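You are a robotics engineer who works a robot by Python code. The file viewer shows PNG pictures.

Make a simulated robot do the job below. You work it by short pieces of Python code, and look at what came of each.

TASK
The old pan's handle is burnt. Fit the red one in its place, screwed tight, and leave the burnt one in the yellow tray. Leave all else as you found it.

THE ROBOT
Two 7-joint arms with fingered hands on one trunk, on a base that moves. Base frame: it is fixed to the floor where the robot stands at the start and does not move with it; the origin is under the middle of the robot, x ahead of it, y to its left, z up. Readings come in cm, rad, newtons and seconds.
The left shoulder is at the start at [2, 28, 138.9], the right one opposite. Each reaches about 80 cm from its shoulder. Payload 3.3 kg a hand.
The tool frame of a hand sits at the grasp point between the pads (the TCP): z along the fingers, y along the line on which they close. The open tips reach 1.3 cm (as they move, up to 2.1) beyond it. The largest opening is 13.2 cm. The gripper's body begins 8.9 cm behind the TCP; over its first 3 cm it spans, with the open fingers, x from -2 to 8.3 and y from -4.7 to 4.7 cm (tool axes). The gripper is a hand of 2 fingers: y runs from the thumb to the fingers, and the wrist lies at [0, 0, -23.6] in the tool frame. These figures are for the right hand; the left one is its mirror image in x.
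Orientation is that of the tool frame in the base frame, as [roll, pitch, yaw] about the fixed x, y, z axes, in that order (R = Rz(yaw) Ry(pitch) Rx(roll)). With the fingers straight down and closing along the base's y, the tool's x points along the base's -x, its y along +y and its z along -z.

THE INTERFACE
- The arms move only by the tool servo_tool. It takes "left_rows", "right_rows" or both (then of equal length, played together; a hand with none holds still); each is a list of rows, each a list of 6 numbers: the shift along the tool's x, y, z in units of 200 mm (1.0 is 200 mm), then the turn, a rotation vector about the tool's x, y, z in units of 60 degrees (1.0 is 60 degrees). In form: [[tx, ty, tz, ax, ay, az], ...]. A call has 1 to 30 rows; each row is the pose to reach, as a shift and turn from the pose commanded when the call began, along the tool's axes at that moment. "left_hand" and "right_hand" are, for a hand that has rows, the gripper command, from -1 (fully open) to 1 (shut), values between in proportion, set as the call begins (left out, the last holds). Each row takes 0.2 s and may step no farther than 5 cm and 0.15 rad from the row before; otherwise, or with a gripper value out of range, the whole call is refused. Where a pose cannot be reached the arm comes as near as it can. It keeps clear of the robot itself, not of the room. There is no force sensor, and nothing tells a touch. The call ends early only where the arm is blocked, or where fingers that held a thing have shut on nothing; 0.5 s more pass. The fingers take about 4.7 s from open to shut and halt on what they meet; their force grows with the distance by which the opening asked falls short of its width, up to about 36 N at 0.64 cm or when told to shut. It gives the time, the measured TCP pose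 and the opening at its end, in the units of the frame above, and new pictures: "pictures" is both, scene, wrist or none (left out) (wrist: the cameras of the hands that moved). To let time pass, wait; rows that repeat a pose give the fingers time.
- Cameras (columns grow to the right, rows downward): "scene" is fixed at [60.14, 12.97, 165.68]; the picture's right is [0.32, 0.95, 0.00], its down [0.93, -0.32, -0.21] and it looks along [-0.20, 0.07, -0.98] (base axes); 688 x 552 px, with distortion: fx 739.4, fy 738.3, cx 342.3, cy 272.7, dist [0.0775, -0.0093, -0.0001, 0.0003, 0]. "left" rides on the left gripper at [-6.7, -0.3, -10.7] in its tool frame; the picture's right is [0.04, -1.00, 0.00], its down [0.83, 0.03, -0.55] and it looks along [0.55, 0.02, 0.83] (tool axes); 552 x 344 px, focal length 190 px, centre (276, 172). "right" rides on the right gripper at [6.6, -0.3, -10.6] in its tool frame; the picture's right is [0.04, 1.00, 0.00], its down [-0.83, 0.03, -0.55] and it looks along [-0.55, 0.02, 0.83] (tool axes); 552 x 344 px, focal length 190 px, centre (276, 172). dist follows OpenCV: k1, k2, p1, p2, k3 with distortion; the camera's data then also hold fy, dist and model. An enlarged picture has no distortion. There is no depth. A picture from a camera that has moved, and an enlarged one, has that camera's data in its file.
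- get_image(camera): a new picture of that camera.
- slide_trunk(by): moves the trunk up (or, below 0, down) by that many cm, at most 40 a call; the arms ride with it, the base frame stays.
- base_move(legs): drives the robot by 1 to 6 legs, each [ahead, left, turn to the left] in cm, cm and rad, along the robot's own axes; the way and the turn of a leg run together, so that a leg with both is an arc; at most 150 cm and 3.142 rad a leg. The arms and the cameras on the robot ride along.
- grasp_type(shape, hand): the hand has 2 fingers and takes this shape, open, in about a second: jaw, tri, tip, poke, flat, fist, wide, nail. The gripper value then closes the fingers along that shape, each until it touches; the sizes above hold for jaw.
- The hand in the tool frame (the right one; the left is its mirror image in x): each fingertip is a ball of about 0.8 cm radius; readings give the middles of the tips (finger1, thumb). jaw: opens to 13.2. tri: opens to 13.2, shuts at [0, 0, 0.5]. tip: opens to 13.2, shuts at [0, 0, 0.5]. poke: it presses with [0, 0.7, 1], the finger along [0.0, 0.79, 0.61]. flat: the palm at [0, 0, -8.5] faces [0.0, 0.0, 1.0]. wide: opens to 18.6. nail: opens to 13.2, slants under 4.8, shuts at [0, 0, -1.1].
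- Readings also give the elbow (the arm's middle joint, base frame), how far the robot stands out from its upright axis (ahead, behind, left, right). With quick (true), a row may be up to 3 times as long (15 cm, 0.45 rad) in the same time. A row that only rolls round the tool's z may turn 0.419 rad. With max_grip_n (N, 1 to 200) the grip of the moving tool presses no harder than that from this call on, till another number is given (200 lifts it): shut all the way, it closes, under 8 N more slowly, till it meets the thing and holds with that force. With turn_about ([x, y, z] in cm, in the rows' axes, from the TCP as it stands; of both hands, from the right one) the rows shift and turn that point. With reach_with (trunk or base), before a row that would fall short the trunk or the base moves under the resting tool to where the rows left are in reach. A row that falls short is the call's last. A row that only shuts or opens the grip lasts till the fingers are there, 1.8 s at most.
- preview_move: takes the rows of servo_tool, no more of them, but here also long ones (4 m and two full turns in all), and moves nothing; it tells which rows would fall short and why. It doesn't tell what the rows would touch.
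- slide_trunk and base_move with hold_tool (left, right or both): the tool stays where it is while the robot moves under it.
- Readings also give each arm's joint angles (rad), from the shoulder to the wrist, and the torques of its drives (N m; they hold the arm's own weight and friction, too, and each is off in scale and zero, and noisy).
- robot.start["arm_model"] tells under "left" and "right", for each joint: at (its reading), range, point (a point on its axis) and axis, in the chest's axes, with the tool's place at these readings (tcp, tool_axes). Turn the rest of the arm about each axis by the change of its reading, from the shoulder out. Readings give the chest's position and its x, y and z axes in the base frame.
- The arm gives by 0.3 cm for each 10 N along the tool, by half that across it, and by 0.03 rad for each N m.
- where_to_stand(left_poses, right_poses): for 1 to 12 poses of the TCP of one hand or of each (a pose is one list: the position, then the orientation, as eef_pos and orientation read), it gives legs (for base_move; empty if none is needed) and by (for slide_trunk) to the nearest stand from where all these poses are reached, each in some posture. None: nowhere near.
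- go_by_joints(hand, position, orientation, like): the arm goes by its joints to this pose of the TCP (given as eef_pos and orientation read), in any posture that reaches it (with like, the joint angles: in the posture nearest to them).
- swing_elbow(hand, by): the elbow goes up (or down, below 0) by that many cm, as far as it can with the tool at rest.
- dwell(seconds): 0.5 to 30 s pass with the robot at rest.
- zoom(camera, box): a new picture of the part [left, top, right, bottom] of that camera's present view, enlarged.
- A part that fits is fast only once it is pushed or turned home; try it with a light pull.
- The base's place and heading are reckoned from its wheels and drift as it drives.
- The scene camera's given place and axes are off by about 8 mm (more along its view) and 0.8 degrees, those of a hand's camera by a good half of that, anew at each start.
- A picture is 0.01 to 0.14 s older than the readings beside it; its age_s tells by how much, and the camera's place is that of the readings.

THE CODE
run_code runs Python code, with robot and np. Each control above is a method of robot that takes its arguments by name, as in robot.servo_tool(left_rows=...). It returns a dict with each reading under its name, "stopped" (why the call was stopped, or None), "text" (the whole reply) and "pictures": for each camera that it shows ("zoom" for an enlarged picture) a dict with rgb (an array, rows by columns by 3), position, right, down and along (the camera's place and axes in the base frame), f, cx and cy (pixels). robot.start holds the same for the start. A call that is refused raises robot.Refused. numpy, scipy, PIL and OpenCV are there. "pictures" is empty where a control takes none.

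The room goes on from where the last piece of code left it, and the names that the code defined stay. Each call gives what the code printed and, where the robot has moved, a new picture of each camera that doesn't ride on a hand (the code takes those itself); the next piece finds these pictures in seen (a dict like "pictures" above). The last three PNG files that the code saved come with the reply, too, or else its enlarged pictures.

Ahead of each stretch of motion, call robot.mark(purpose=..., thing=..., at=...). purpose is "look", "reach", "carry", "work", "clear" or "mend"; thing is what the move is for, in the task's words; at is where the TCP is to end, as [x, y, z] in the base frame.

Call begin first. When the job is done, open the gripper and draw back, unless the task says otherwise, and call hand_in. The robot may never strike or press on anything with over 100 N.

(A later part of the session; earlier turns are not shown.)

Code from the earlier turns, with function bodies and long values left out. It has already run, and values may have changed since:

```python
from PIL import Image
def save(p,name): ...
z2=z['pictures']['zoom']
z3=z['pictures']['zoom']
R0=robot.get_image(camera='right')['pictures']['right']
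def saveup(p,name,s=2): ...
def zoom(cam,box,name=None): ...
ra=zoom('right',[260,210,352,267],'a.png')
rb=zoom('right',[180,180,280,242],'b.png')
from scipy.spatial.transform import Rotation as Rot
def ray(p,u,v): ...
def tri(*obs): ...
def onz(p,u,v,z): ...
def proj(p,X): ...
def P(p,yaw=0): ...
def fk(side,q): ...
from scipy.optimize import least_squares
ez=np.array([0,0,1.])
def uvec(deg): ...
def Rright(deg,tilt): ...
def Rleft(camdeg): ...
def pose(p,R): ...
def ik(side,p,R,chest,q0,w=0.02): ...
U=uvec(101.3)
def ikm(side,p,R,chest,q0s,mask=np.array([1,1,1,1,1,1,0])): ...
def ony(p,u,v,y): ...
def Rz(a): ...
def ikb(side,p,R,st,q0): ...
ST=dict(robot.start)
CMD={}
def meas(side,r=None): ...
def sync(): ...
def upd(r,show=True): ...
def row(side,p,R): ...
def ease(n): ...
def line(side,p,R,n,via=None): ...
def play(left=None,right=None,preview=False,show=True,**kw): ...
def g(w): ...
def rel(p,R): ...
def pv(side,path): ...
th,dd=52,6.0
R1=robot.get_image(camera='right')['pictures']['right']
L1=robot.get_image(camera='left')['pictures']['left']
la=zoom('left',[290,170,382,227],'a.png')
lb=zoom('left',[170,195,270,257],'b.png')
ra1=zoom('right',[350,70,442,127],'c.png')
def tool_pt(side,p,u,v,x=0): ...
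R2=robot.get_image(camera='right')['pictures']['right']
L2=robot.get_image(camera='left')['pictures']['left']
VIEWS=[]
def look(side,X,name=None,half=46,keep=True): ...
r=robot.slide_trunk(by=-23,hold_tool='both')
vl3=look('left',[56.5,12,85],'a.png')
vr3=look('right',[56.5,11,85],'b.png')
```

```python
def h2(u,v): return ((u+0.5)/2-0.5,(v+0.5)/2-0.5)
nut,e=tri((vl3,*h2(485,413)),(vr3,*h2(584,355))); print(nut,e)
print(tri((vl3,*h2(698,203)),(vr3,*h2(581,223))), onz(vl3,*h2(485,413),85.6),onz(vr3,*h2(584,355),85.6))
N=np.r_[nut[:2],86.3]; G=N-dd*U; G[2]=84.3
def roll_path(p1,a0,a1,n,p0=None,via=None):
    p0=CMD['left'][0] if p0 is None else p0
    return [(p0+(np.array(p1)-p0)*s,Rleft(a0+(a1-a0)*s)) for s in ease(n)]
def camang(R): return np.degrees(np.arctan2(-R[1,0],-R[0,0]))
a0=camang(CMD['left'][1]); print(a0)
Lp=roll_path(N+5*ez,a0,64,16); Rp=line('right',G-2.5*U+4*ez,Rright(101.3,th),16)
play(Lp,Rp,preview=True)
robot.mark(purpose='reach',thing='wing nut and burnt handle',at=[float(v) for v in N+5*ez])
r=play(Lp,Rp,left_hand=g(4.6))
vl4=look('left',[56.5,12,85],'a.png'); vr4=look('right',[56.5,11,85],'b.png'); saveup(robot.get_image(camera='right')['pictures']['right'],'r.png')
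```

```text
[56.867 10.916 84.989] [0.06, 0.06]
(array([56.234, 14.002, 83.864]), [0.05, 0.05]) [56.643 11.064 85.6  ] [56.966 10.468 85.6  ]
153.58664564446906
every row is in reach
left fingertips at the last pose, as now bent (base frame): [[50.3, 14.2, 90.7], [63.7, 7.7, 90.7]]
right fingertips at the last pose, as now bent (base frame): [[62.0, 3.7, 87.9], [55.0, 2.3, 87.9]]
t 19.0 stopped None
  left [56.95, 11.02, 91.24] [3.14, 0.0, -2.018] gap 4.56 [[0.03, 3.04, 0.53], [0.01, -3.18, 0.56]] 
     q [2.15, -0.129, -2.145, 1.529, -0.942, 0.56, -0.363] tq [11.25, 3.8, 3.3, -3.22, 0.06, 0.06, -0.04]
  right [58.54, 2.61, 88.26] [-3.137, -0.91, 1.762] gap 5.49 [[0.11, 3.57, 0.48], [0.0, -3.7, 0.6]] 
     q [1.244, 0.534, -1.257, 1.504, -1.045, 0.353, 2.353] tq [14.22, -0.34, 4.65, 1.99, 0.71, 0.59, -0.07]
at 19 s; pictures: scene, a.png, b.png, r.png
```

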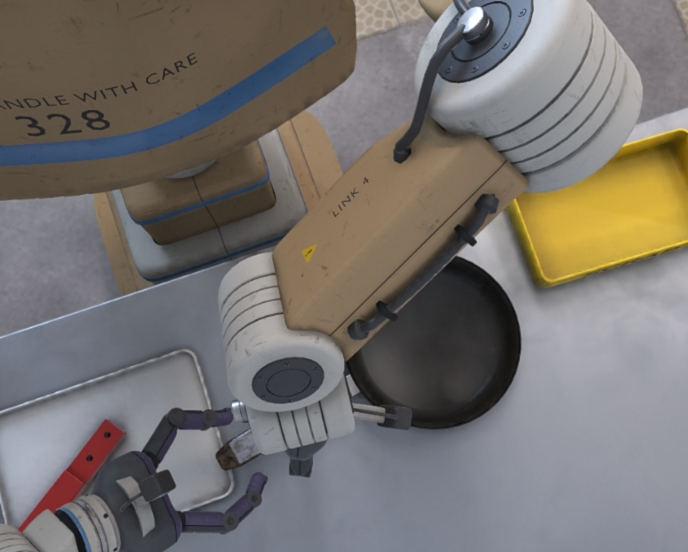

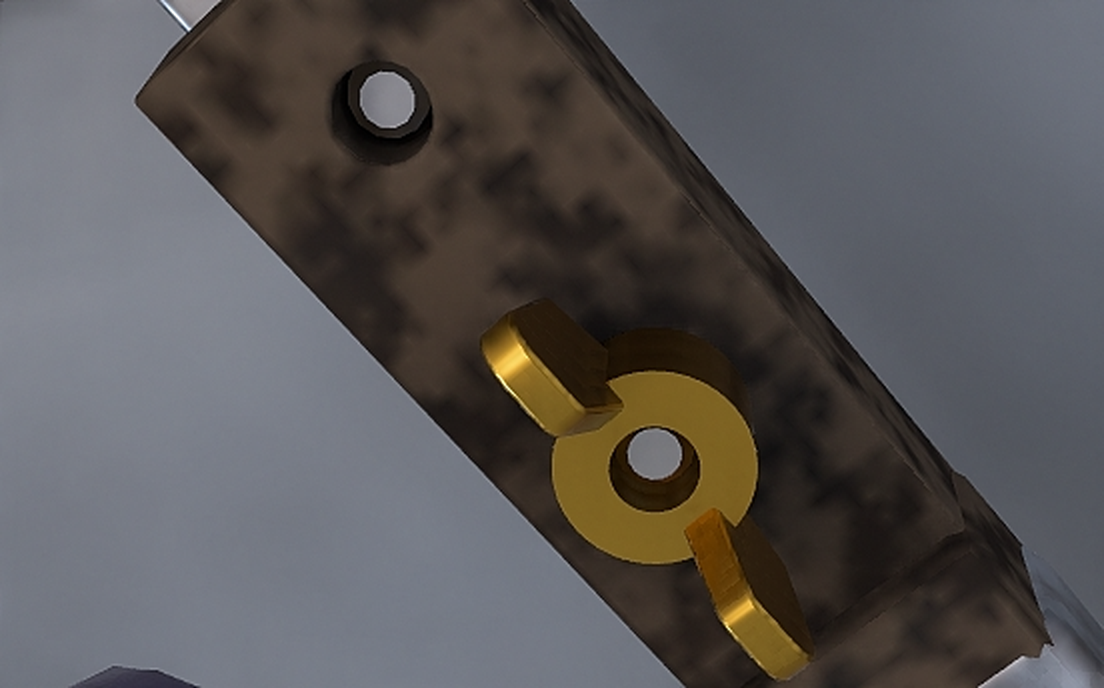

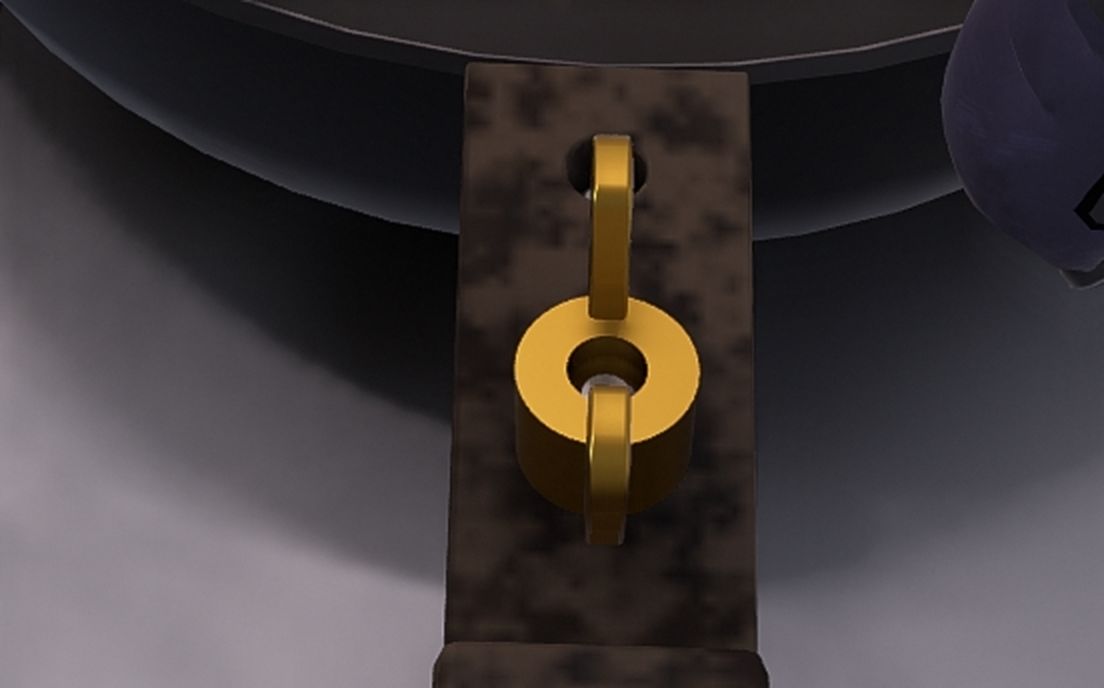

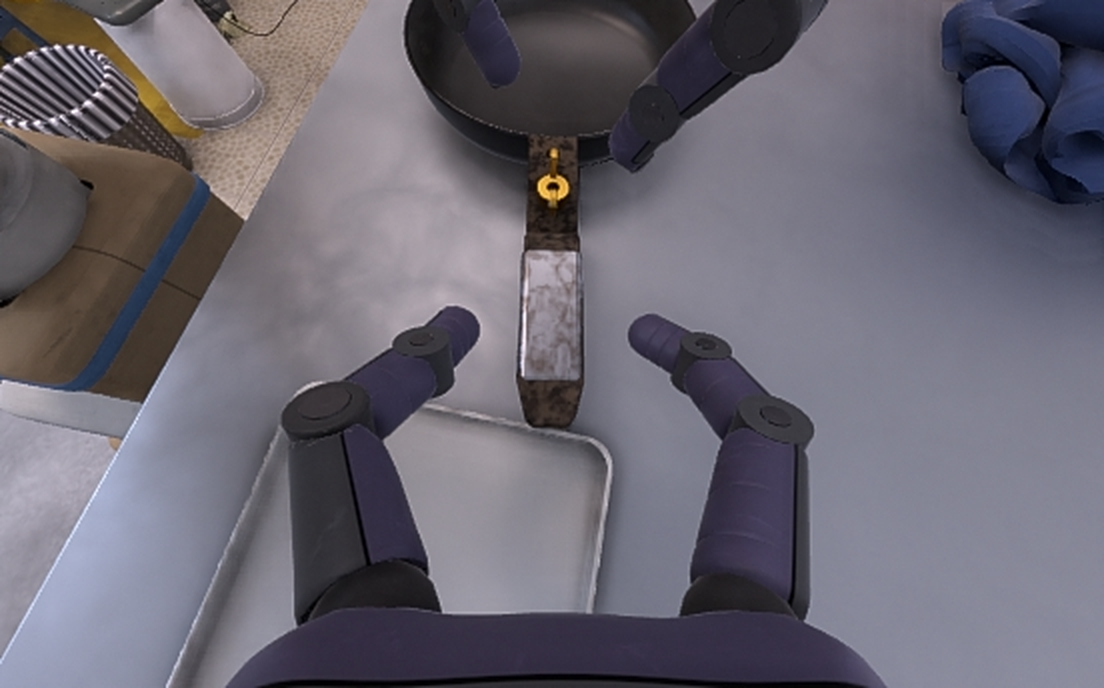

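```python
def tipw(side,i):
    p,R=meas(side); return p+R@np.array(ST[side+'_fingertips'][i])
from PIL import ImageDraw
def mont(ps,name,s=1,cols=2,marks=None):
    ims=[]
    for k,p in enumerate(ps):
        im=Image.fromarray(np.asarray(p['rgb']).astype(np.uint8)); 
        if s!=1: im=im.resize((im.width*s,im.height*s),Image.LANCZOS)
        if marks and marks[k] is not None:
            d=ImageDraw.Draw(im)
            for X in marks[k]:
                u,v=(proj(p,X)+0.5)*s-0.5; d.ellipse([u-1,v-1,u+1,v+1],fill=(0,255,0))
        ims.append(im)
    W=max(i.width for i in ims);H=max(i.height for i in ims)
    M=Image.new('RGB',(W*min(cols,len(ims)),H*((len(ims)+cols-1)//cols)))
    for k,i in enumerate(ims): M.paste(i,((k%cols)*W,(k//cols)*H))
    M.save(name)
def sph(p,C,r,n=24):
    d=C-p['position']; L=np.linalg.norm(d); d/=L; a=np.cross(d,p['right']); a/=np.linalg.norm(a); b=np.cross(d,a)
    rr=r/np.sqrt(1-(r/L)**2)
    return [C+rr*(np.cos(t)*a+np.sin(t)*b) for t in np.linspace(0,2*np.pi,n,endpoint=False)]+[C]
T4=[look(c,tipw(s,i)) for c,s in (('left','left'),('right','right'),('right','left'),('left','right')) for i in (0,1)]
T4w=[tipw(s,i) for c,s in (('left','left'),('right','right'),('right','left'),('left','right')) for i in (0,1)]
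mont(T4,'a.png',marks=[sph(p,C,(0.8,0.88)[k%2]) for k,(p,C) in enumerate(zip(T4,T4w))])
saveup(robot.get_image(camera='left')['pictures']['left'],'l.png')
```

```text
at 19 s; pictures: a.png, l.png
```

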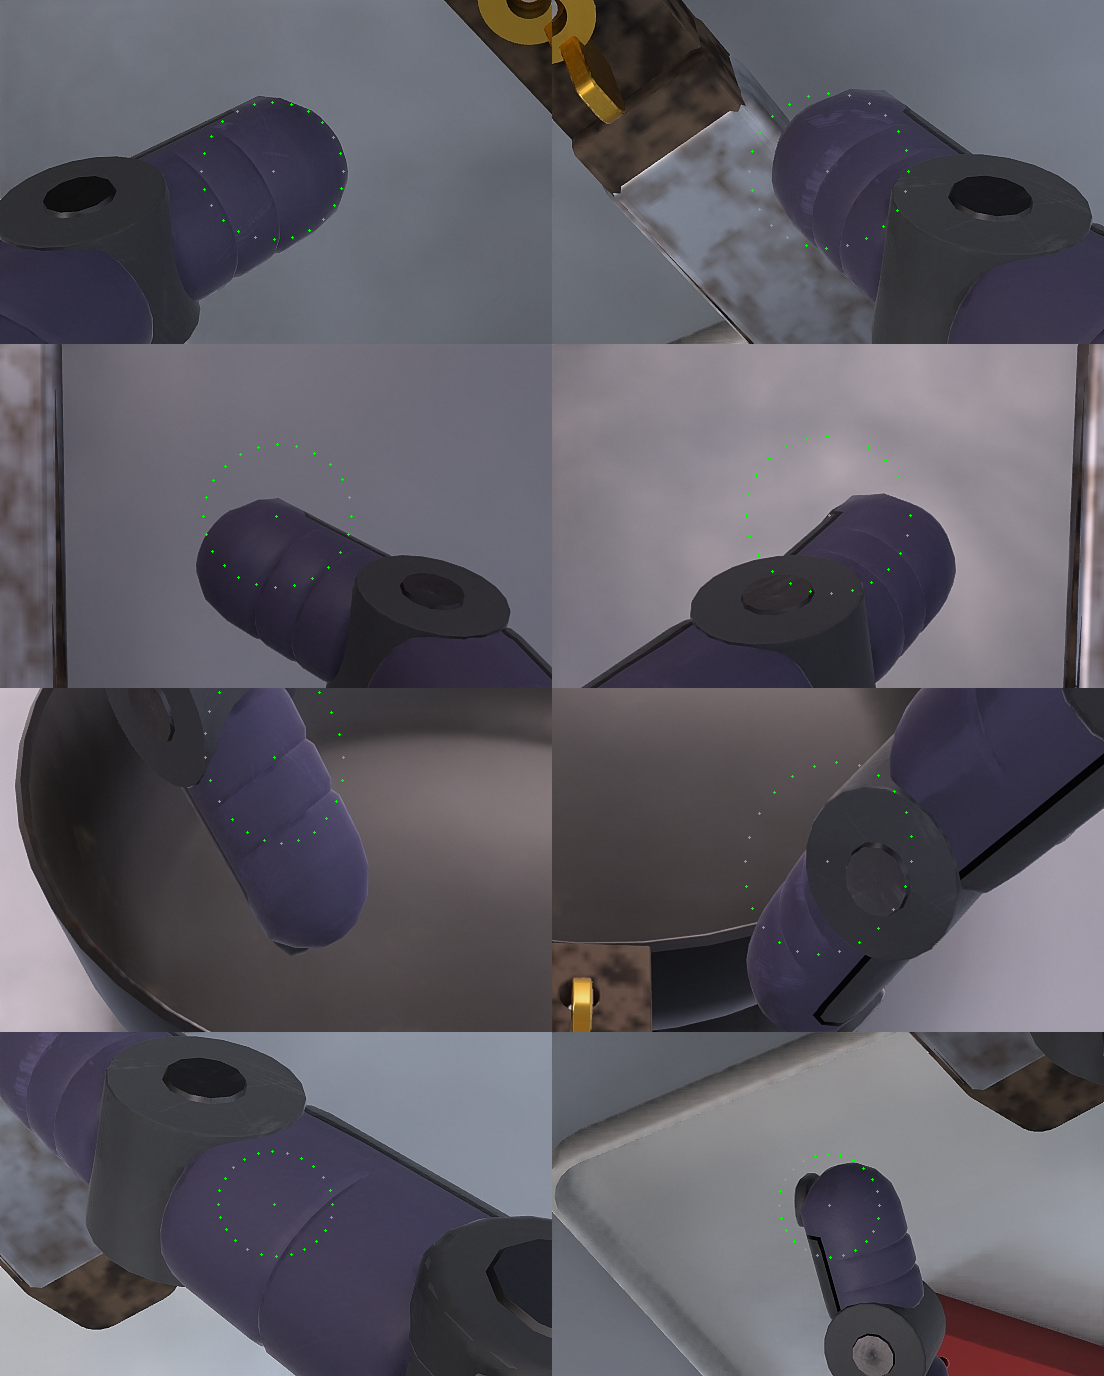

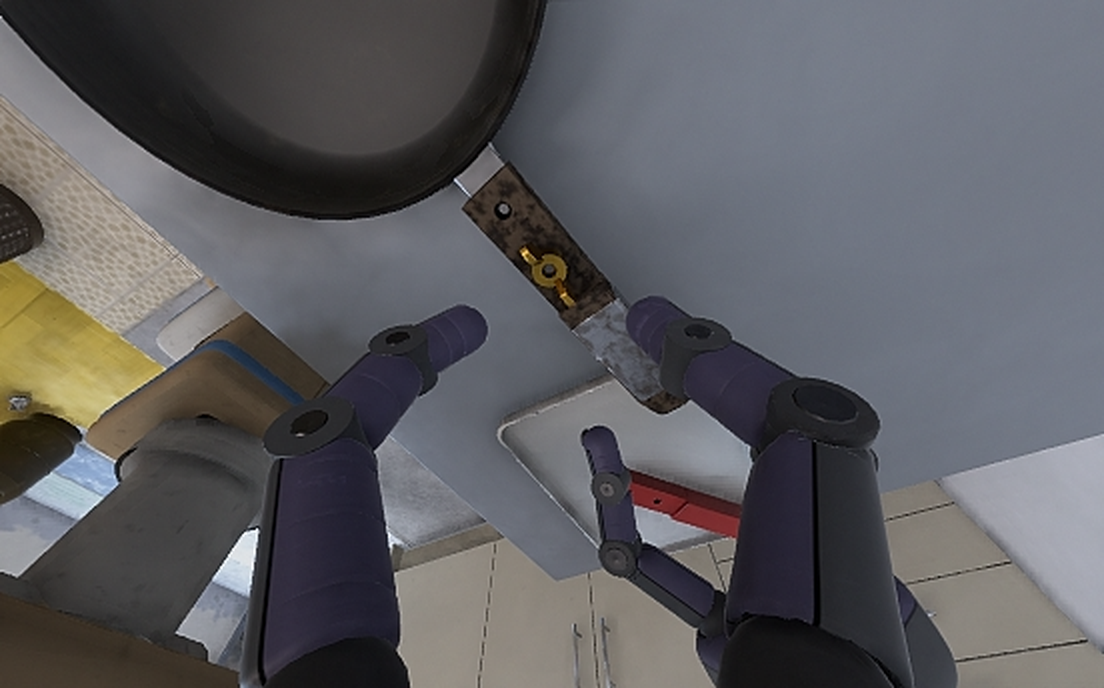

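```python
def camR(p): 
    M=np.column_stack([p['right'],p['down'],p['along']]); u,s,v=np.linalg.svd(M); return u@v
H=lambda d:{k:h2(*v) for k,v in d.items()}
# (camera, stand, pose id, picture, observations)
OBS=[('scene',None,None,z3,dict(nut=(263,319),pin=(431,223),cA=(537,259),cB=(457,114),stud=(264,319),pint=(431,223))),
('scene',None,None,z2,dict(h1=(383.5,128),h2=(320.5,211),c1=(376,72),c2=(443,121))),
('right',0,'r0',ra,dict(nut=(350,186),pin=(425.5,157),cA=(457,175),cB=(457,133))),
('right',0,'r0',rb,dict(h1=(220.5,168.5),h2=(167.5,197.5),c1=(218,133),c2=(264,176))),
('left',0,'l1',la,dict(nut=(370.5,180.5),pin=(457.5,101),cA=(519,105))),
('left',0,'l1',lb,dict(h1=(336,103.5),h2=(314.5,154.5),c1=(311,72),c2=(379,90))),
('right',0,'r1',ra1,dict(nut=(291,157),pin=(253,96),cA=(288,67),cB=(204,64))),
('left',1,'l3',vl3,H(dict(nut=(485,413),pin=(698,203),cA=(861,222),cB=(702,27),stud=(487,404),pint=(698,193)))),
('right',1,'r3',vr3,H(dict(nut=(584,355),pin=(581,223),cA=(672,163),cB=(496,153)))),
('left',1,'l4',vl4,H(dict(nut=(654.5,469),pin=(382,112),cA=(135,101),stud=(655,454),pint=(387,99)))),
('right',1,'r4',vr4,H(dict(nut=(607,369),pin=(607.5,169),cA=(748,72),cB=(467,63))))]
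TIPS=[('left',T4[0],T4w[0],(276,170),0.05),('left',T4[1],T4w[1],(298,168),0.05),('right',T4[2],T4w[2],(268,226),0.05),('right',T4[3],T4w[3],(327,226),0.05),
('right',T4[4],T4w[4],(306,187),0.15),('right',T4[5],T4w[5],(268,265),0.2),('left',T4[7],T4w[7],(302,179),0.15)]
X0=dict(nut=[56.8,11,85.5],pin=[56.2,14,84.5],cA=[57.2,15.2,84.5],cB=[54.7,14.7,84.5],stud=[56.8,11,85],pint=[56.2,14,84],h1=[52,-11,82],h2=[54,-13,82],c1=[50.4,-11,82],c2=[52.5,-9,82])
def BA(verbose=True):
    names=list(X0); pids=sorted({o[2] for o in OBS if o[2]}); cams=['scene','left','right']
    def unpack(x):
        i=0;C={};PP={};XX={}
        for c in cams: C[c]=x[i:i+6]; i+=6
        dr=x[i:i+3]; i+=3
        for k in pids: PP[k]=x[i:i+6]; i+=6
        for n in names: XX[n]=x[i:i+3]; i+=3
        return C,dr,PP,XX
    def f(x):
        C,dr,PP,XX=unpack(x); res=[]
        for c,st,pid,p,ob in OBS:
            R=camR(p); d=C[c]+(PP[pid] if pid else 0); t=p['position']+R@d[:3]; R=R@Rot.from_rotvec(d[3:]).as_matrix()
            if st==0: B=Rz(dr[2]); t=B@t+np.r_[dr[:2],0]; R=B@R
            for n,uv in ob.items():
                y=R.T@(XX[n]-t); res+=list((np.array([p['cx'],p['cy']])+p['f']*y[:2]/y[2]-uv)/1.2)
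        for c,p,Xw,uv,s in TIPS:
            R=camR(p); d=C[c]; t=p['position']+R@d[:3]; R=R@Rot.from_rotvec(d[3:]).as_matrix(); y=R.T@(Xw-t)
            res+=list((np.array([p['cx'],p['cy']])+p['f']*y[:2]/y[2]-uv)*y[2]/p['f']/s)
        res+=list(C['scene']/np.array([.6,.6,1.2,.012,.012,.012]))
        for c in cams[1:]: res+=list(C[c]/np.array([.35,.35,.6,.006,.006,.006]))
        res+=list(dr/np.array([.3,.3,.005]))
        for k in pids: res+=list(PP[k]/np.array([.05,.05,.05,.002,.002,.002]))
        return np.array(res)
    x0=np.r_[np.zeros(21+6*len(pids)),np.concatenate([X0[n] for n in names])]
    s=least_squares(f,x0,x_scale='jac',max_nfev=20); C,dr,PP,XX=unpack(s.x); sd=unpack(np.sqrt(np.diag(np.linalg.inv(s.jac.T@s.jac))))
    if verbose:
        print('chi2',2*s.cost,'n',len(s.fun)-len(x0)); [print(c,C[c],sd[0][c]) for c in cams]; print('drift',dr)
        for n in names: print(n,XX[n],sd[3][n])
    return C,XX
CAL,XX=BA()
def cal(p,c=None):
    c=c or p['side']; q=dict(p); R=camR(p); d=CAL[c]; q['position']=p['position']+R@d[:3]; R=R@Rot.from_rotvec(d[3:]).as_matrix()
    q['right'],q['down'],q['along']=R.T; return q
```

```text
chi2 8143.8600843725435 n 80
scene [ 0.739 -5.809  4.048 -0.078 -0.027 -0.063] [0.393 0.42  0.351 0.006 0.005 0.005]
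left [ 0.657 -0.798  1.252 -0.052 -0.054  0.029] [0.062 0.058 0.087 0.003 0.004 0.004]
right [-0.043 -0.351 -2.019  0.009 -0.014 -0.01 ] [0.062 0.057 0.091 0.002 0.003 0.003]
drift [1.313 0.029 0.015]
nut [56.538 11.027 87.049] [0.043 0.047 0.071]
pin [55.983 13.755 86.221] [0.046 0.052 0.075]
cA [56.26  14.839 87.095] [0.047 0.053 0.073]
cB [54.306 14.503 86.55 ] [0.048 0.053 0.077]
stud [56.533 10.794 85.963] [0.045 0.05  0.089]
pint [55.978 13.529 84.635] [0.049 0.053 0.101]
h1 [ 53.68  -11.28   82.208] [0.125 0.105 0.159]
h2 [ 55.49  -13.668  82.264] [0.136 0.114 0.165]
c1 [ 52.044 -11.235  81.927] [0.124 0.107 0.163]
c2 [53.946 -9.51  82.205] [0.118 0.097 0.152]
at 19 s; pictures: none, as the robot has not moved
```

```python
o=OBS[9][4]; o['cB']=o.pop('cA')
CAL,XX=BA()
d=XX['pin']-XX['nut']; print(np.degrees(np.arctan2(d[1],d[0])),np.linalg.norm(d[:2])); d=XX['h1']-XX['h2']; print(np.degrees(np.arctan2(d[1],d[0])),np.linalg.norm(d[:2]))
v=cal(vl4); zt=XX['nut'][2]
print('hub dia',np.linalg.norm(onz(v,*h2(552,468),zt)-onz(v,*h2(758,468),zt)),'hole',np.linalg.norm(onz(v,*h2(609,469),zt)-onz(v,*h2(700,469),zt)))
zp=XX['pin'][2]; print('pin hole',np.linalg.norm(onz(v,*h2(331,112),zp)-onz(v,*h2(433,112),zp)),'pin tip',np.linalg.norm(onz(v,*h2(359,99),zp-.4)-onz(v,*h2(415,99),zp-.4)),np.linalg.norm(onz(v,*h2(347,99),zp-.5)-onz(v,*h2(428,99),zp-.5)))
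```

```text
chi2 37.561242871117344 n 80
scene [-0.157 -0.039  0.657 -0.     0.001 -0.014] [0.415 0.479 0.333 0.006 0.005 0.005]
left [-0.148 -0.064  0.565 -0.005  0.     0.004] [0.067 0.06  0.089 0.003 0.004 0.003]
right [-0.246 -0.611 -1.199 -0.004  0.001  0.002] [0.059 0.054 0.091 0.002 0.003 0.003]
drift [ 0.16   0.119 -0.   ]
nut [56.689 11.075 86.088] [0.044 0.049 0.076]
pin [56.08  13.982 85.171] [0.047 0.054 0.081]
cA [57.097 15.374 85.166] [0.05  0.058 0.083]
cB [54.594 14.868 85.157] [0.049 0.056 0.083]
stud [56.692 11.08  85.832] [0.045 0.052 0.094]
pint [56.07  13.985 84.814] [0.048 0.055 0.105]
h1 [ 52.357 -11.139  81.793] [0.123 0.102 0.156]
h2 [ 54.132 -13.548  81.781] [0.133 0.111 0.161]
c1 [ 50.661 -11.024  81.617] [0.123 0.104 0.158]
c2 [52.697 -9.407 81.749] [0.117 0.095 0.15 ]
101.82928312079292 2.970404844544435
126.37595330597453 2.992269020534237
hub dia 1.4934520683206949 hole 0.659902099457779
pin hole 0.7166502803264526 pin tip 0.40187766774385997 0.5847758194066504
at 19 s; pictures: none, as the robot has not moved
```

```python
AH=101.6; U=uvec(AH); NX=XX['nut'].copy(); ZH=85.17
G=NX-6.1*U; G[2]=84.97
def off(side): return meas(side)[0]-CMD[side][0]
print(off('left'),off('right'))
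Lp=roll_path(np.r_[NX[:2]-0.5*off('left')[:2],87.7],64,-30,16); Rp=line('right',G,Rright(AH,th),16)
robot.mark(purpose='reach',thing='wing nut and burnt handle',at=[56.7,11.1,87.7])
r=play(Lp,Rp,left_hand=g(4.2),right_hand=g(4.6))
print(off('left'),off('right'))
vl5=look('left',[56.5,11.5,85.7],'a.png'); vr5=look('right',[56.7,10.6,85],'b.png'); R5=robot.get_image(camera='right')['pictures']['right']; saveup(R5,'r.png')
```

```text
[ 0.083  0.104 -0.06 ] [ 0.008  0.029 -0.04 ]
t 22.7 stopped None
  left [56.71, 10.93, 87.59] [-3.14, -0.003, 2.618] gap 4.15 [[-0.06, 2.92, 0.42], [0.0, -2.93, 0.48]] 
     q [2.093, -0.157, -2.215, 1.541, -0.857, 0.497, -1.972] tq [12.14, 3.75, 3.55, -2.83, -0.08, -0.07, -0.02]
  right [58.05, 5.19, 84.92] [3.135, -0.907, 1.778] gap 4.63 [[0.07, 3.11, 0.47], [0.04, -3.24, 0.54]] 
     q [1.189, 0.459, -1.295, 1.447, -0.991, 0.298, 2.307] tq [14.87, -0.04, 4.33, 2.79, 0.66, 0.69, -0.13]
[ 0.062 -0.093 -0.11 ] [ 0.134  0.09  -0.05 ]
at 23 s; pictures: scene, a.png, b.png, r.png
```

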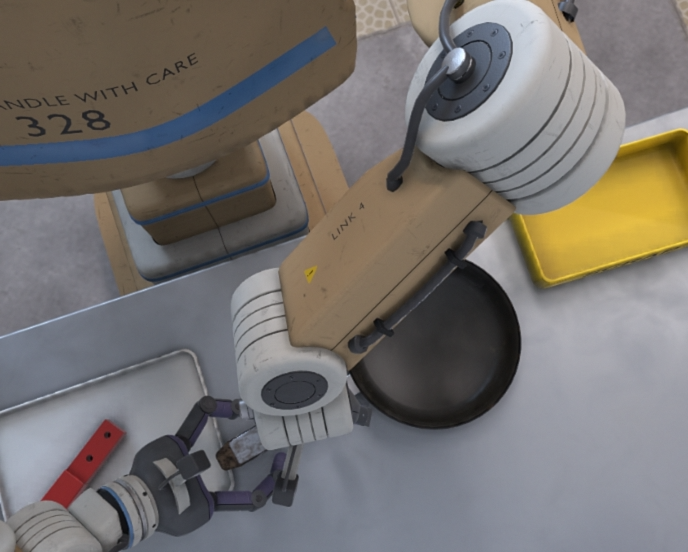

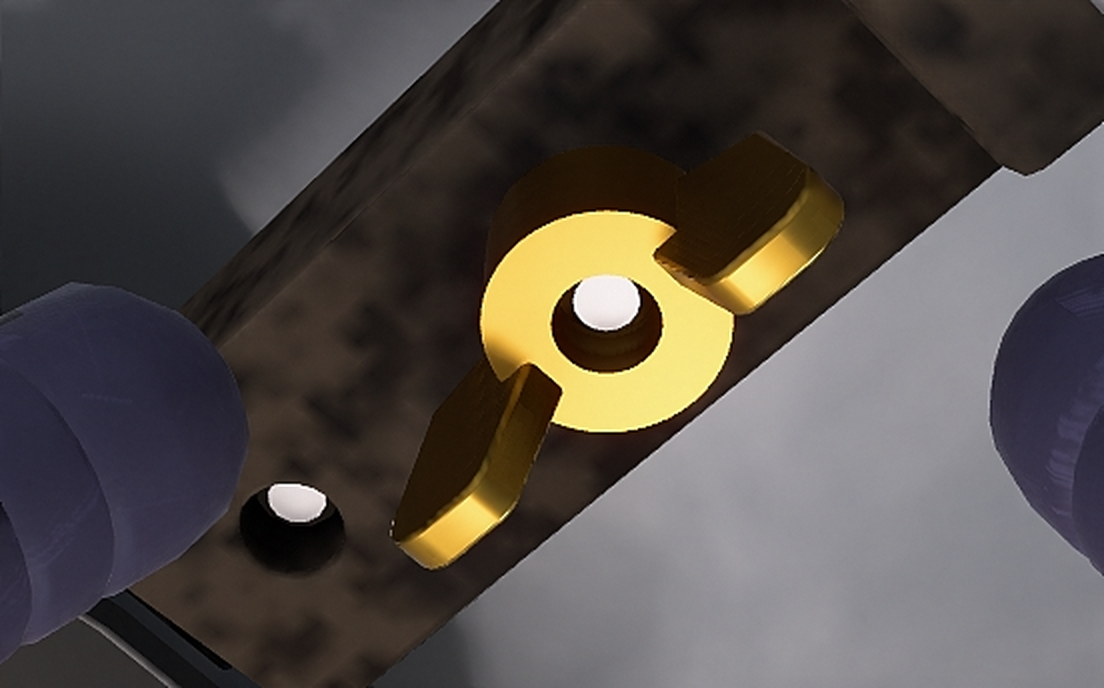

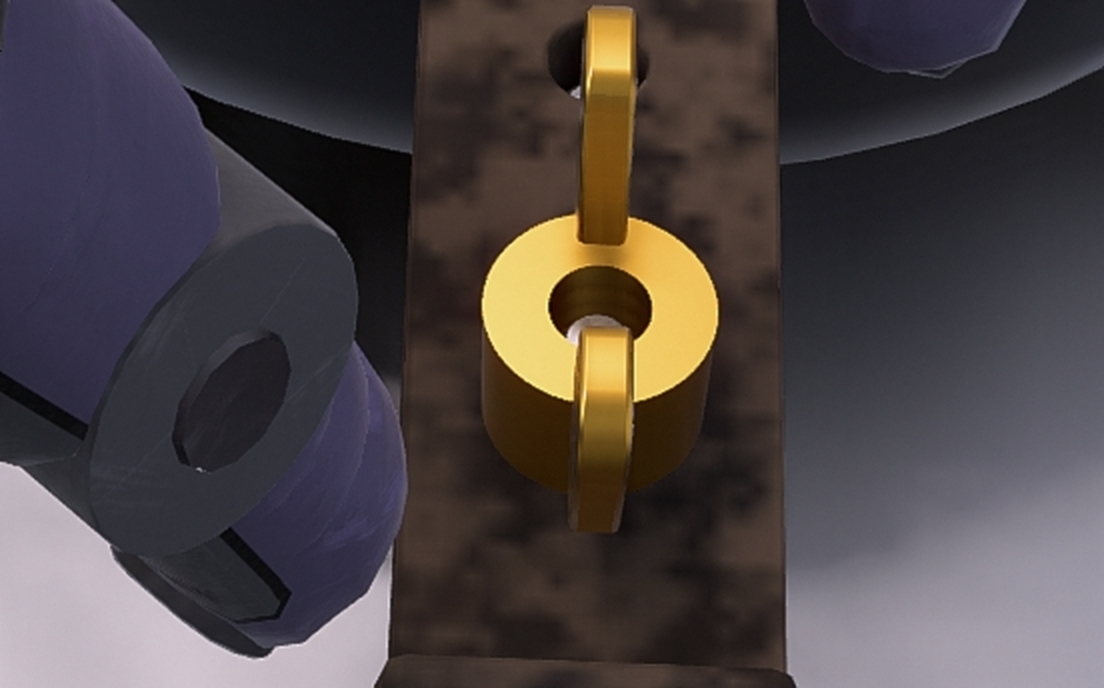

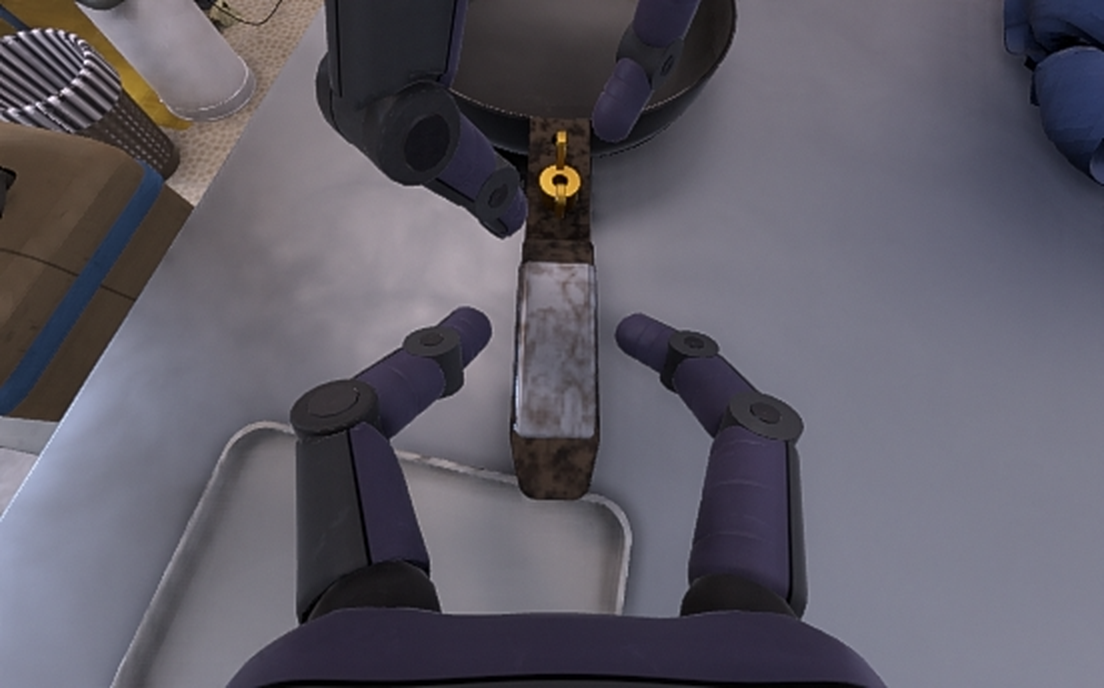

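```python
OBS+=[('left',1,'l5',vl5,H(dict(nut=(607,321),pin=(292,529),stud=(606,301)))),('right',1,'r5',vr5,H(dict(nut=(600,307),pin=(598,61))))]
print(proj(cal(vl5),XX['nut']),h2(607,321),proj(cal(vr5),XX['nut']),h2(600,307))
CAL,XX=BA()
zt=XX['nut'][2]
nl=onz(cal(vl5),*h2(607,321),zt); nr=onz(cal(vr5),*h2(600,307),zt)
print('nut by left',nl,nl-meas('left')[0],'by right',nr, meas('right')[1].T@(nr-meas('right')[0]))
R5c=cal(R5,'right')
for uv in ((519,263),(595,265),(513,432),(600,436),(552,498)):
    X=onz(R5c,*h2(*uv),85.5); print(uv,X,meas('right')[1].T@(X-meas('right')[0]),(X-nr)@U)
```

```text
[306.896 154.125] (303.25, 160.25) [301.975 162.012] (299.75, 153.25)
chi2 41.64688320428534 n 90
scene [-0.14  -0.052  0.741 -0.001  0.001 -0.015] [0.408 0.478 0.322 0.006 0.005 0.005]
left [-0.146 -0.061  0.565 -0.005  0.     0.005] [0.065 0.058 0.084 0.003 0.004 0.003]
right [-0.236 -0.587 -1.207 -0.003  0.001  0.003] [0.055 0.051 0.088 0.002 0.003 0.003]
drift [0.195 0.153 0.   ]
nut [56.677 11.11  86.127] [0.034 0.039 0.068]
pin [56.067 14.011 85.209] [0.037 0.045 0.072]
cA [57.084 15.402 85.208] [0.04  0.049 0.074]
cB [54.584 14.896 85.201] [0.04  0.048 0.074]
stud [56.678 11.114 85.869] [0.035 0.039 0.075]
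pint [56.058 14.014 84.854] [0.039 0.046 0.098]
h1 [ 52.355 -11.077  81.821] [0.119 0.093 0.146]
h2 [ 54.127 -13.483  81.808] [0.129 0.101 0.152]
c1 [ 50.661 -10.962  81.646] [0.119 0.095 0.149]
c2 [52.694 -9.346 81.778] [0.113 0.086 0.14 ]
nut by left [56.667 11.14  86.127] [-0.043  0.21  -1.463] by right [56.643 11.17  86.127] [ 4.735 -0.174  4.092]
(519, 263) [55.887  7.762 85.5  ] [ 2.282 -1.6    1.965] -3.185995039840039
(595, 265) [58.608  8.362 85.5  ] [2.299 1.186 2.005] -3.14520685496209
(513, 432) [57.218  1.873 85.5  ] [-1.438 -1.479 -2.789] -9.222632155633764
(600, 436) [59.927  2.378 85.5  ] [-1.477  1.277 -2.821] -9.272869545031009
(552, 498) [58.853  0.26  85.5  ] [-2.617 -0.201 -4.289] -11.131281276885568
at 23 s; pictures: none, as the robot has not moved
```

```python
ZH=85.21
pl=CMD['left'][0]+np.array([-0.04,0.19,86.74-87.59]); pr=CMD['right'][0]+CMD['right'][1]@np.array([0,-0.13,0])+0.05*ez
robot.mark(purpose='reach',thing='wing nut and burnt handle',at=[56.7,11.1,86.7])
r=play(line('left',pl,CMD['left'][1],4),line('right',pr,CMD['right'][1],1)*4,right_hand=1.0)
print(off('left'),off('right'))
vl6=look('left',[56.6,11.2,85.9],'a.png'); vr6=look('right',[56.7,10.6,85],'b.png'); R6=robot.get_image(camera='right')['pictures']['right']; saveup(R6,'r.png')
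```

```text
t 23.9 stopped None
  left [56.72, 11.29, 86.82] [-3.14, -0.003, 2.618] gap 4.15 [[-0.06, 2.92, 0.42], [0.0, -2.93, 0.48]] 
     q [2.058, -0.145, -2.197, 1.534, -0.888, 0.466, -1.993] tq [12.11, 2.52, 3.47, -2.91, -0.04, 0.01, 0.01]
  right [57.91, 5.12, 84.89] [3.135, -0.907, 1.778] gap 2.44 [[-0.03, 2.07, 0.47], [0.01, -1.85, 0.4]] 
     q [1.187, 0.461, -1.293, 1.457, -0.991, 0.293, 2.311] tq [13.94, -0.52, 4.2, 2.07, 0.74, 0.65, -0.18]
[ 0.112  0.077 -0.03 ] [ 0.121  0.046 -0.13 ]
at 24 s; pictures: scene, a.png, b.png, r.png
```

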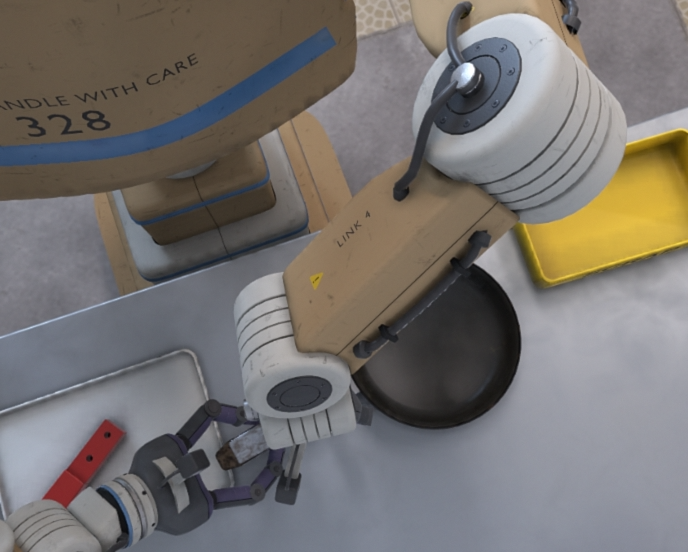

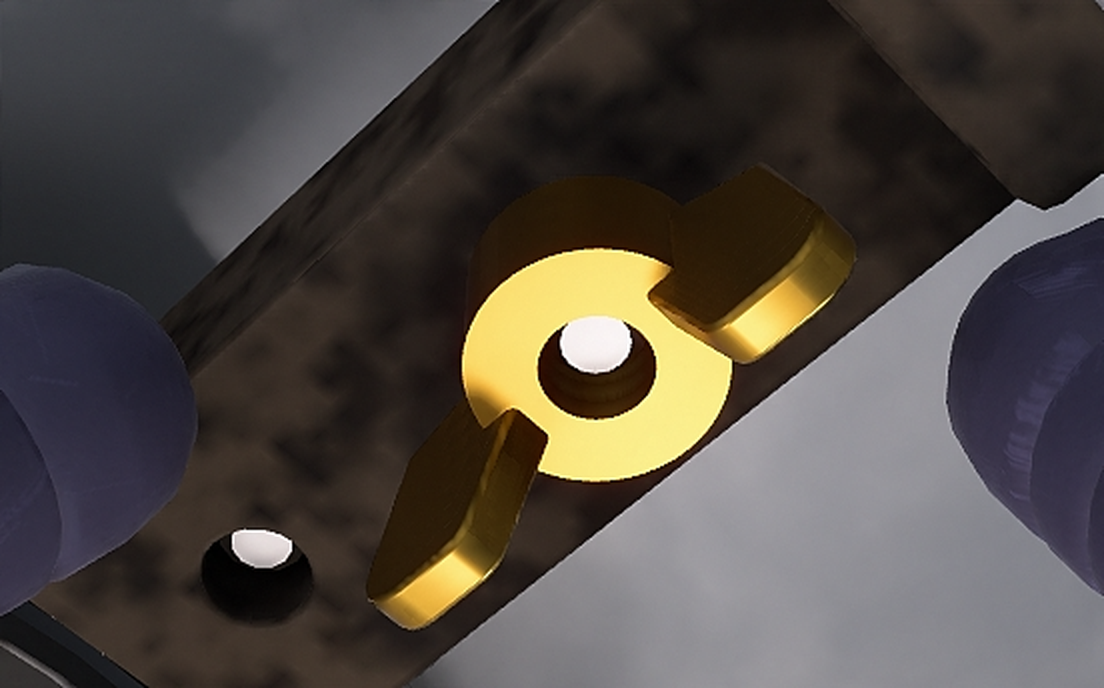

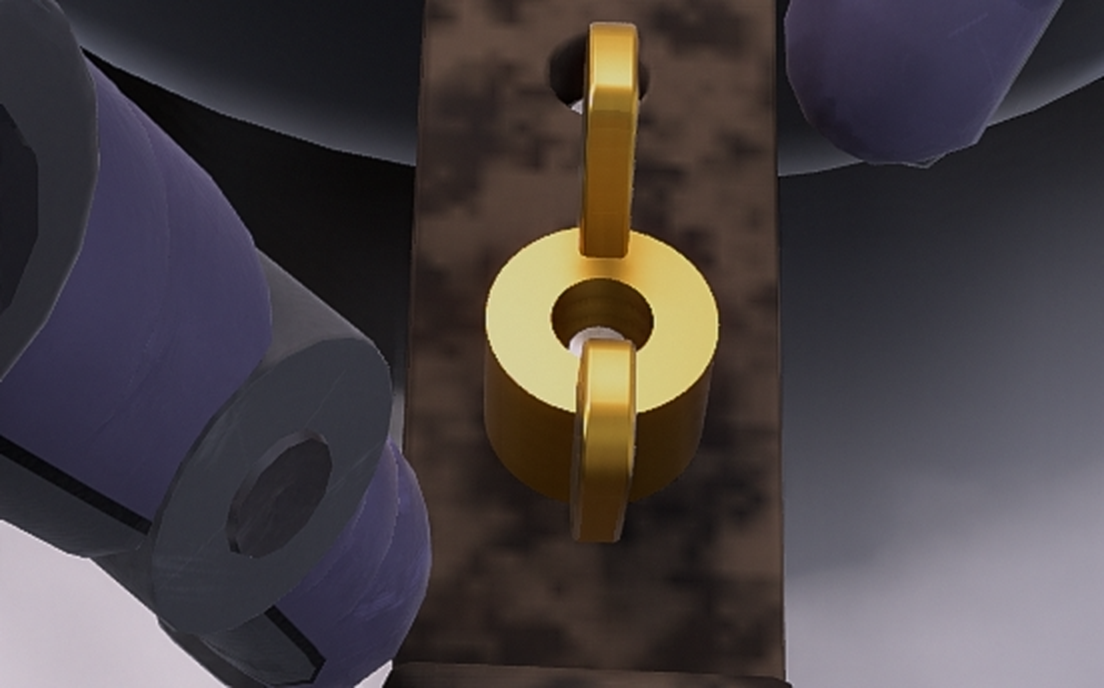

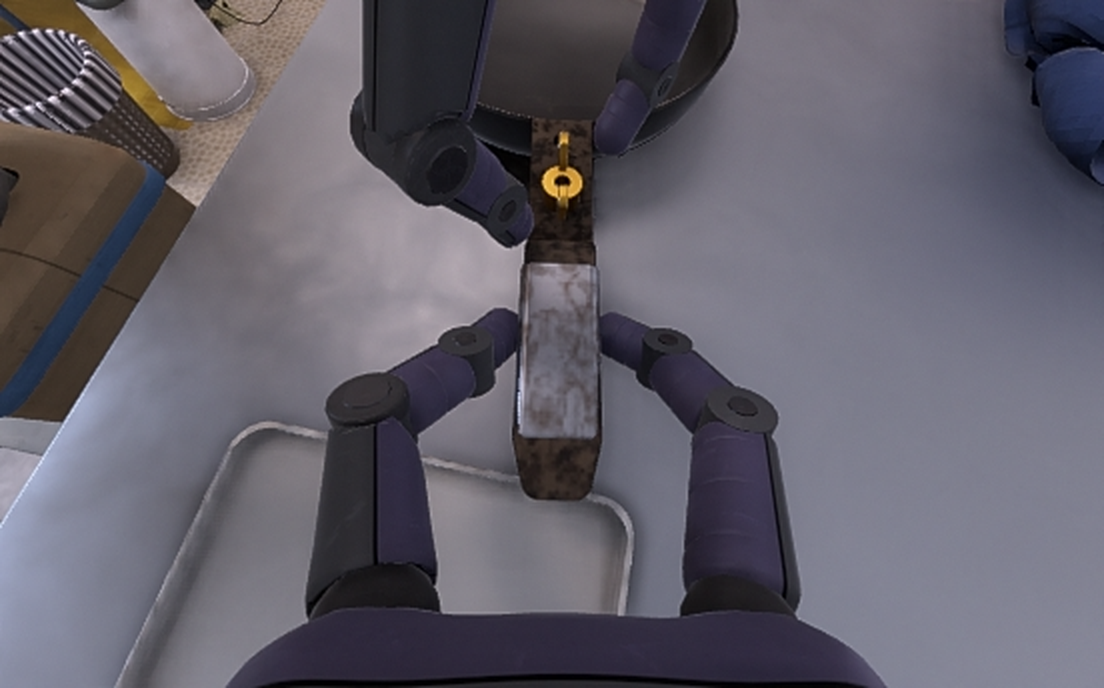

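```python
def nutpos(vl,ul,vr,ur,zt=None):
    X,e=tri((cal(vl),*h2(*ul)),(cal(vr),*h2(*ur))); p,R=vl['tcp']
    print('nut tri',X,e,'minus TCP',X-p,'tool',R.T@(X-p))
    if zt: Y=onz(cal(vl),*h2(*ul),zt); print('left on z',Y,'minus TCP',Y-p,'tool',R.T@(Y-p))
    return X
nutpos(vl6,(597,368),vr6,(602,319),86.127)
v=cal(vl6); print(np.linalg.norm(onz(v,*h2(462,365),86.127)-onz(v,*h2(732,365),86.127)))
print(CMD['left'][0])
```

```text
nut tri [56.579 11.096 86.169] [0.06, 0.06] minus TCP [-0.141 -0.194 -0.651] tool [ 0.023 -0.237  0.651]
left on z [56.497 11.147 86.127] minus TCP [-0.223 -0.143 -0.693] tool [ 0.12  -0.234  0.694]
1.4938867626586128
[56.608 11.213 86.85 ]
at 24 s; pictures: none, as the robot has not moved
```

```python
pl=CMD['left'][0]+CMD['left'][1]@np.array([0.04,-0.13,0.08])
robot.mark(purpose='reach',thing='wing nut',at=[56.6,11.1,86.7])
r=play([(pl,CMD['left'][1])]*5,None,left_hand=1.0)
def both(n=''):
    a=look('left',meas('left')[0]-0.8*ez,'a.png'); b=look('right',[56.7,10.9,85.4],'b.png'); return a,b
vl7,vr7=both()
```

```text
t 25.4 stopped None
  left [56.71, 11.13, 86.71] [-3.14, -0.003, 2.618] gap 0.98 [[-0.09, 1.17, 0.49], [0.02, -1.21, 0.46]] 
     q [2.058, -0.147, -2.196, 1.536, -0.888, 0.466, -1.99] tq [11.65, 3.53, 3.38, -2.46, 0.02, -0.02, -0.04]
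  right [57.91, 5.15, 84.84] [3.133, -0.907, 1.778] gap 2.5 [[0.01, 2.03, 0.42], [-0.01, -1.69, 0.33]] 
     q [1.185, 0.461, -1.292, 1.457, -0.99, 0.291, 2.311] tq [14.92, -0.03, 5.22, 2.67, 0.8, 1.32, -0.14]
at 25 s; pictures: scene, a.png, b.png
```

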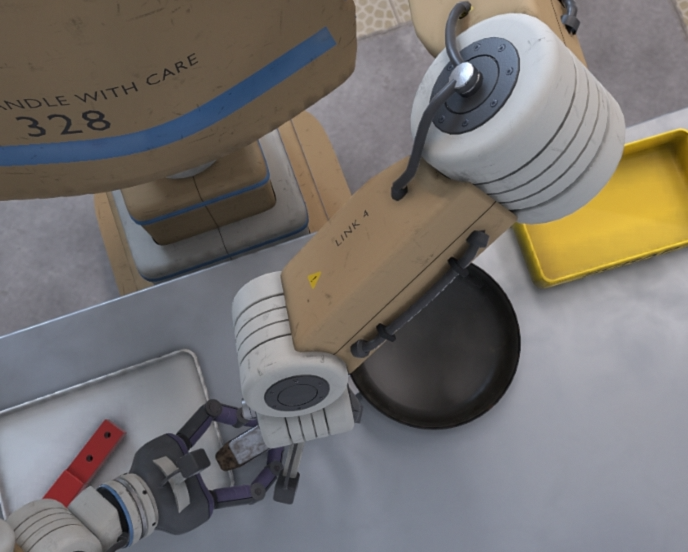

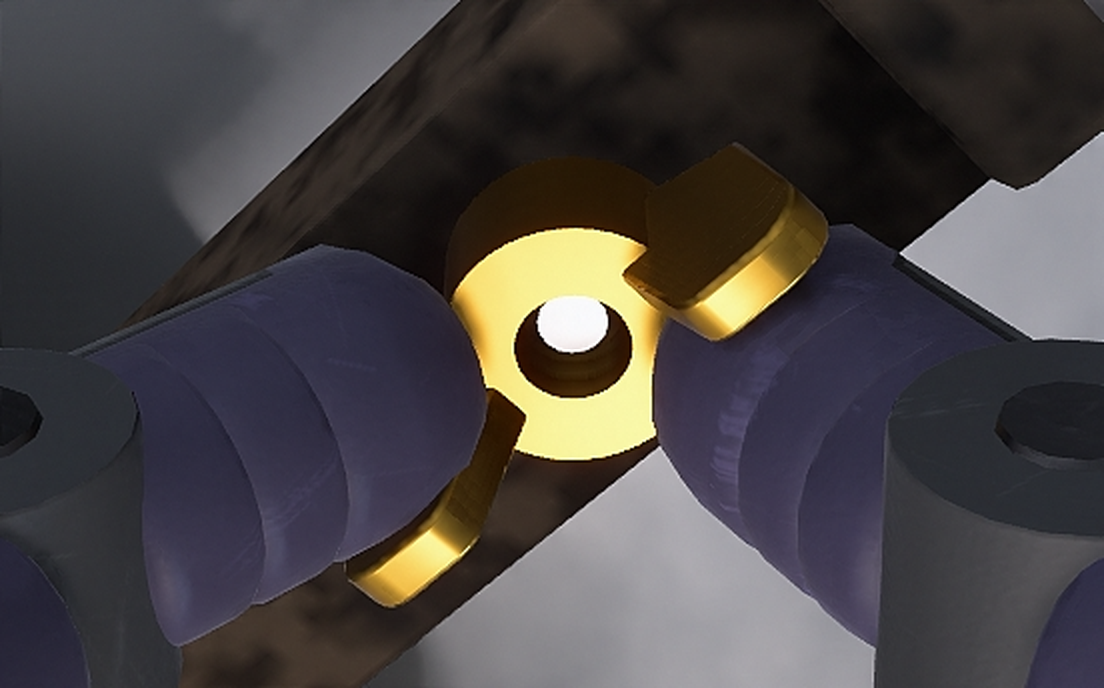

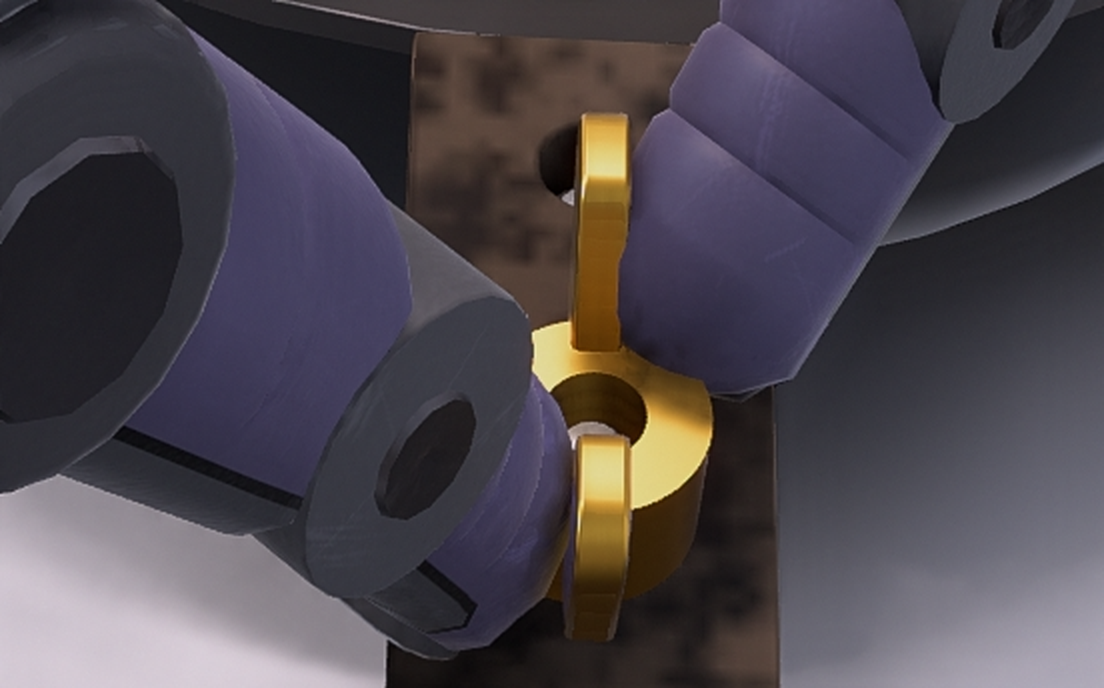

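```python
robot.mark(purpose='work',thing='wing nut',at=[56.6,11.1,86.7])
r=play(roll_path(CMD['left'][0],-30,150,14))
vl8,vr8=both()
```

```text
t 28.7 stopped None
  left [56.68, 11.0, 86.99] [3.138, -0.008, -0.529] gap 0.88 [[0.04, 0.82, 0.23], [-0.04, -0.56, 0.08]] 
     q [1.873, -0.065, -1.897, 1.464, -1.25, 0.291, 0.979] tq [9.89, 3.14, 1.29, -1.23, -1.75, 0.28, -0.06]
  right [57.77, 5.27, 84.81] [3.136, -0.91, 1.781] gap 2.5 [[0.01, 2.03, 0.42], [-0.01, -1.69, 0.33]] 
     q [1.185, 0.459, -1.293, 1.456, -0.99, 0.293, 2.311] tq [15.02, 1.18, 4.25, 1.55, 0.43, 0.49, -0.1]
at 29 s; pictures: scene, a.png, b.png
```

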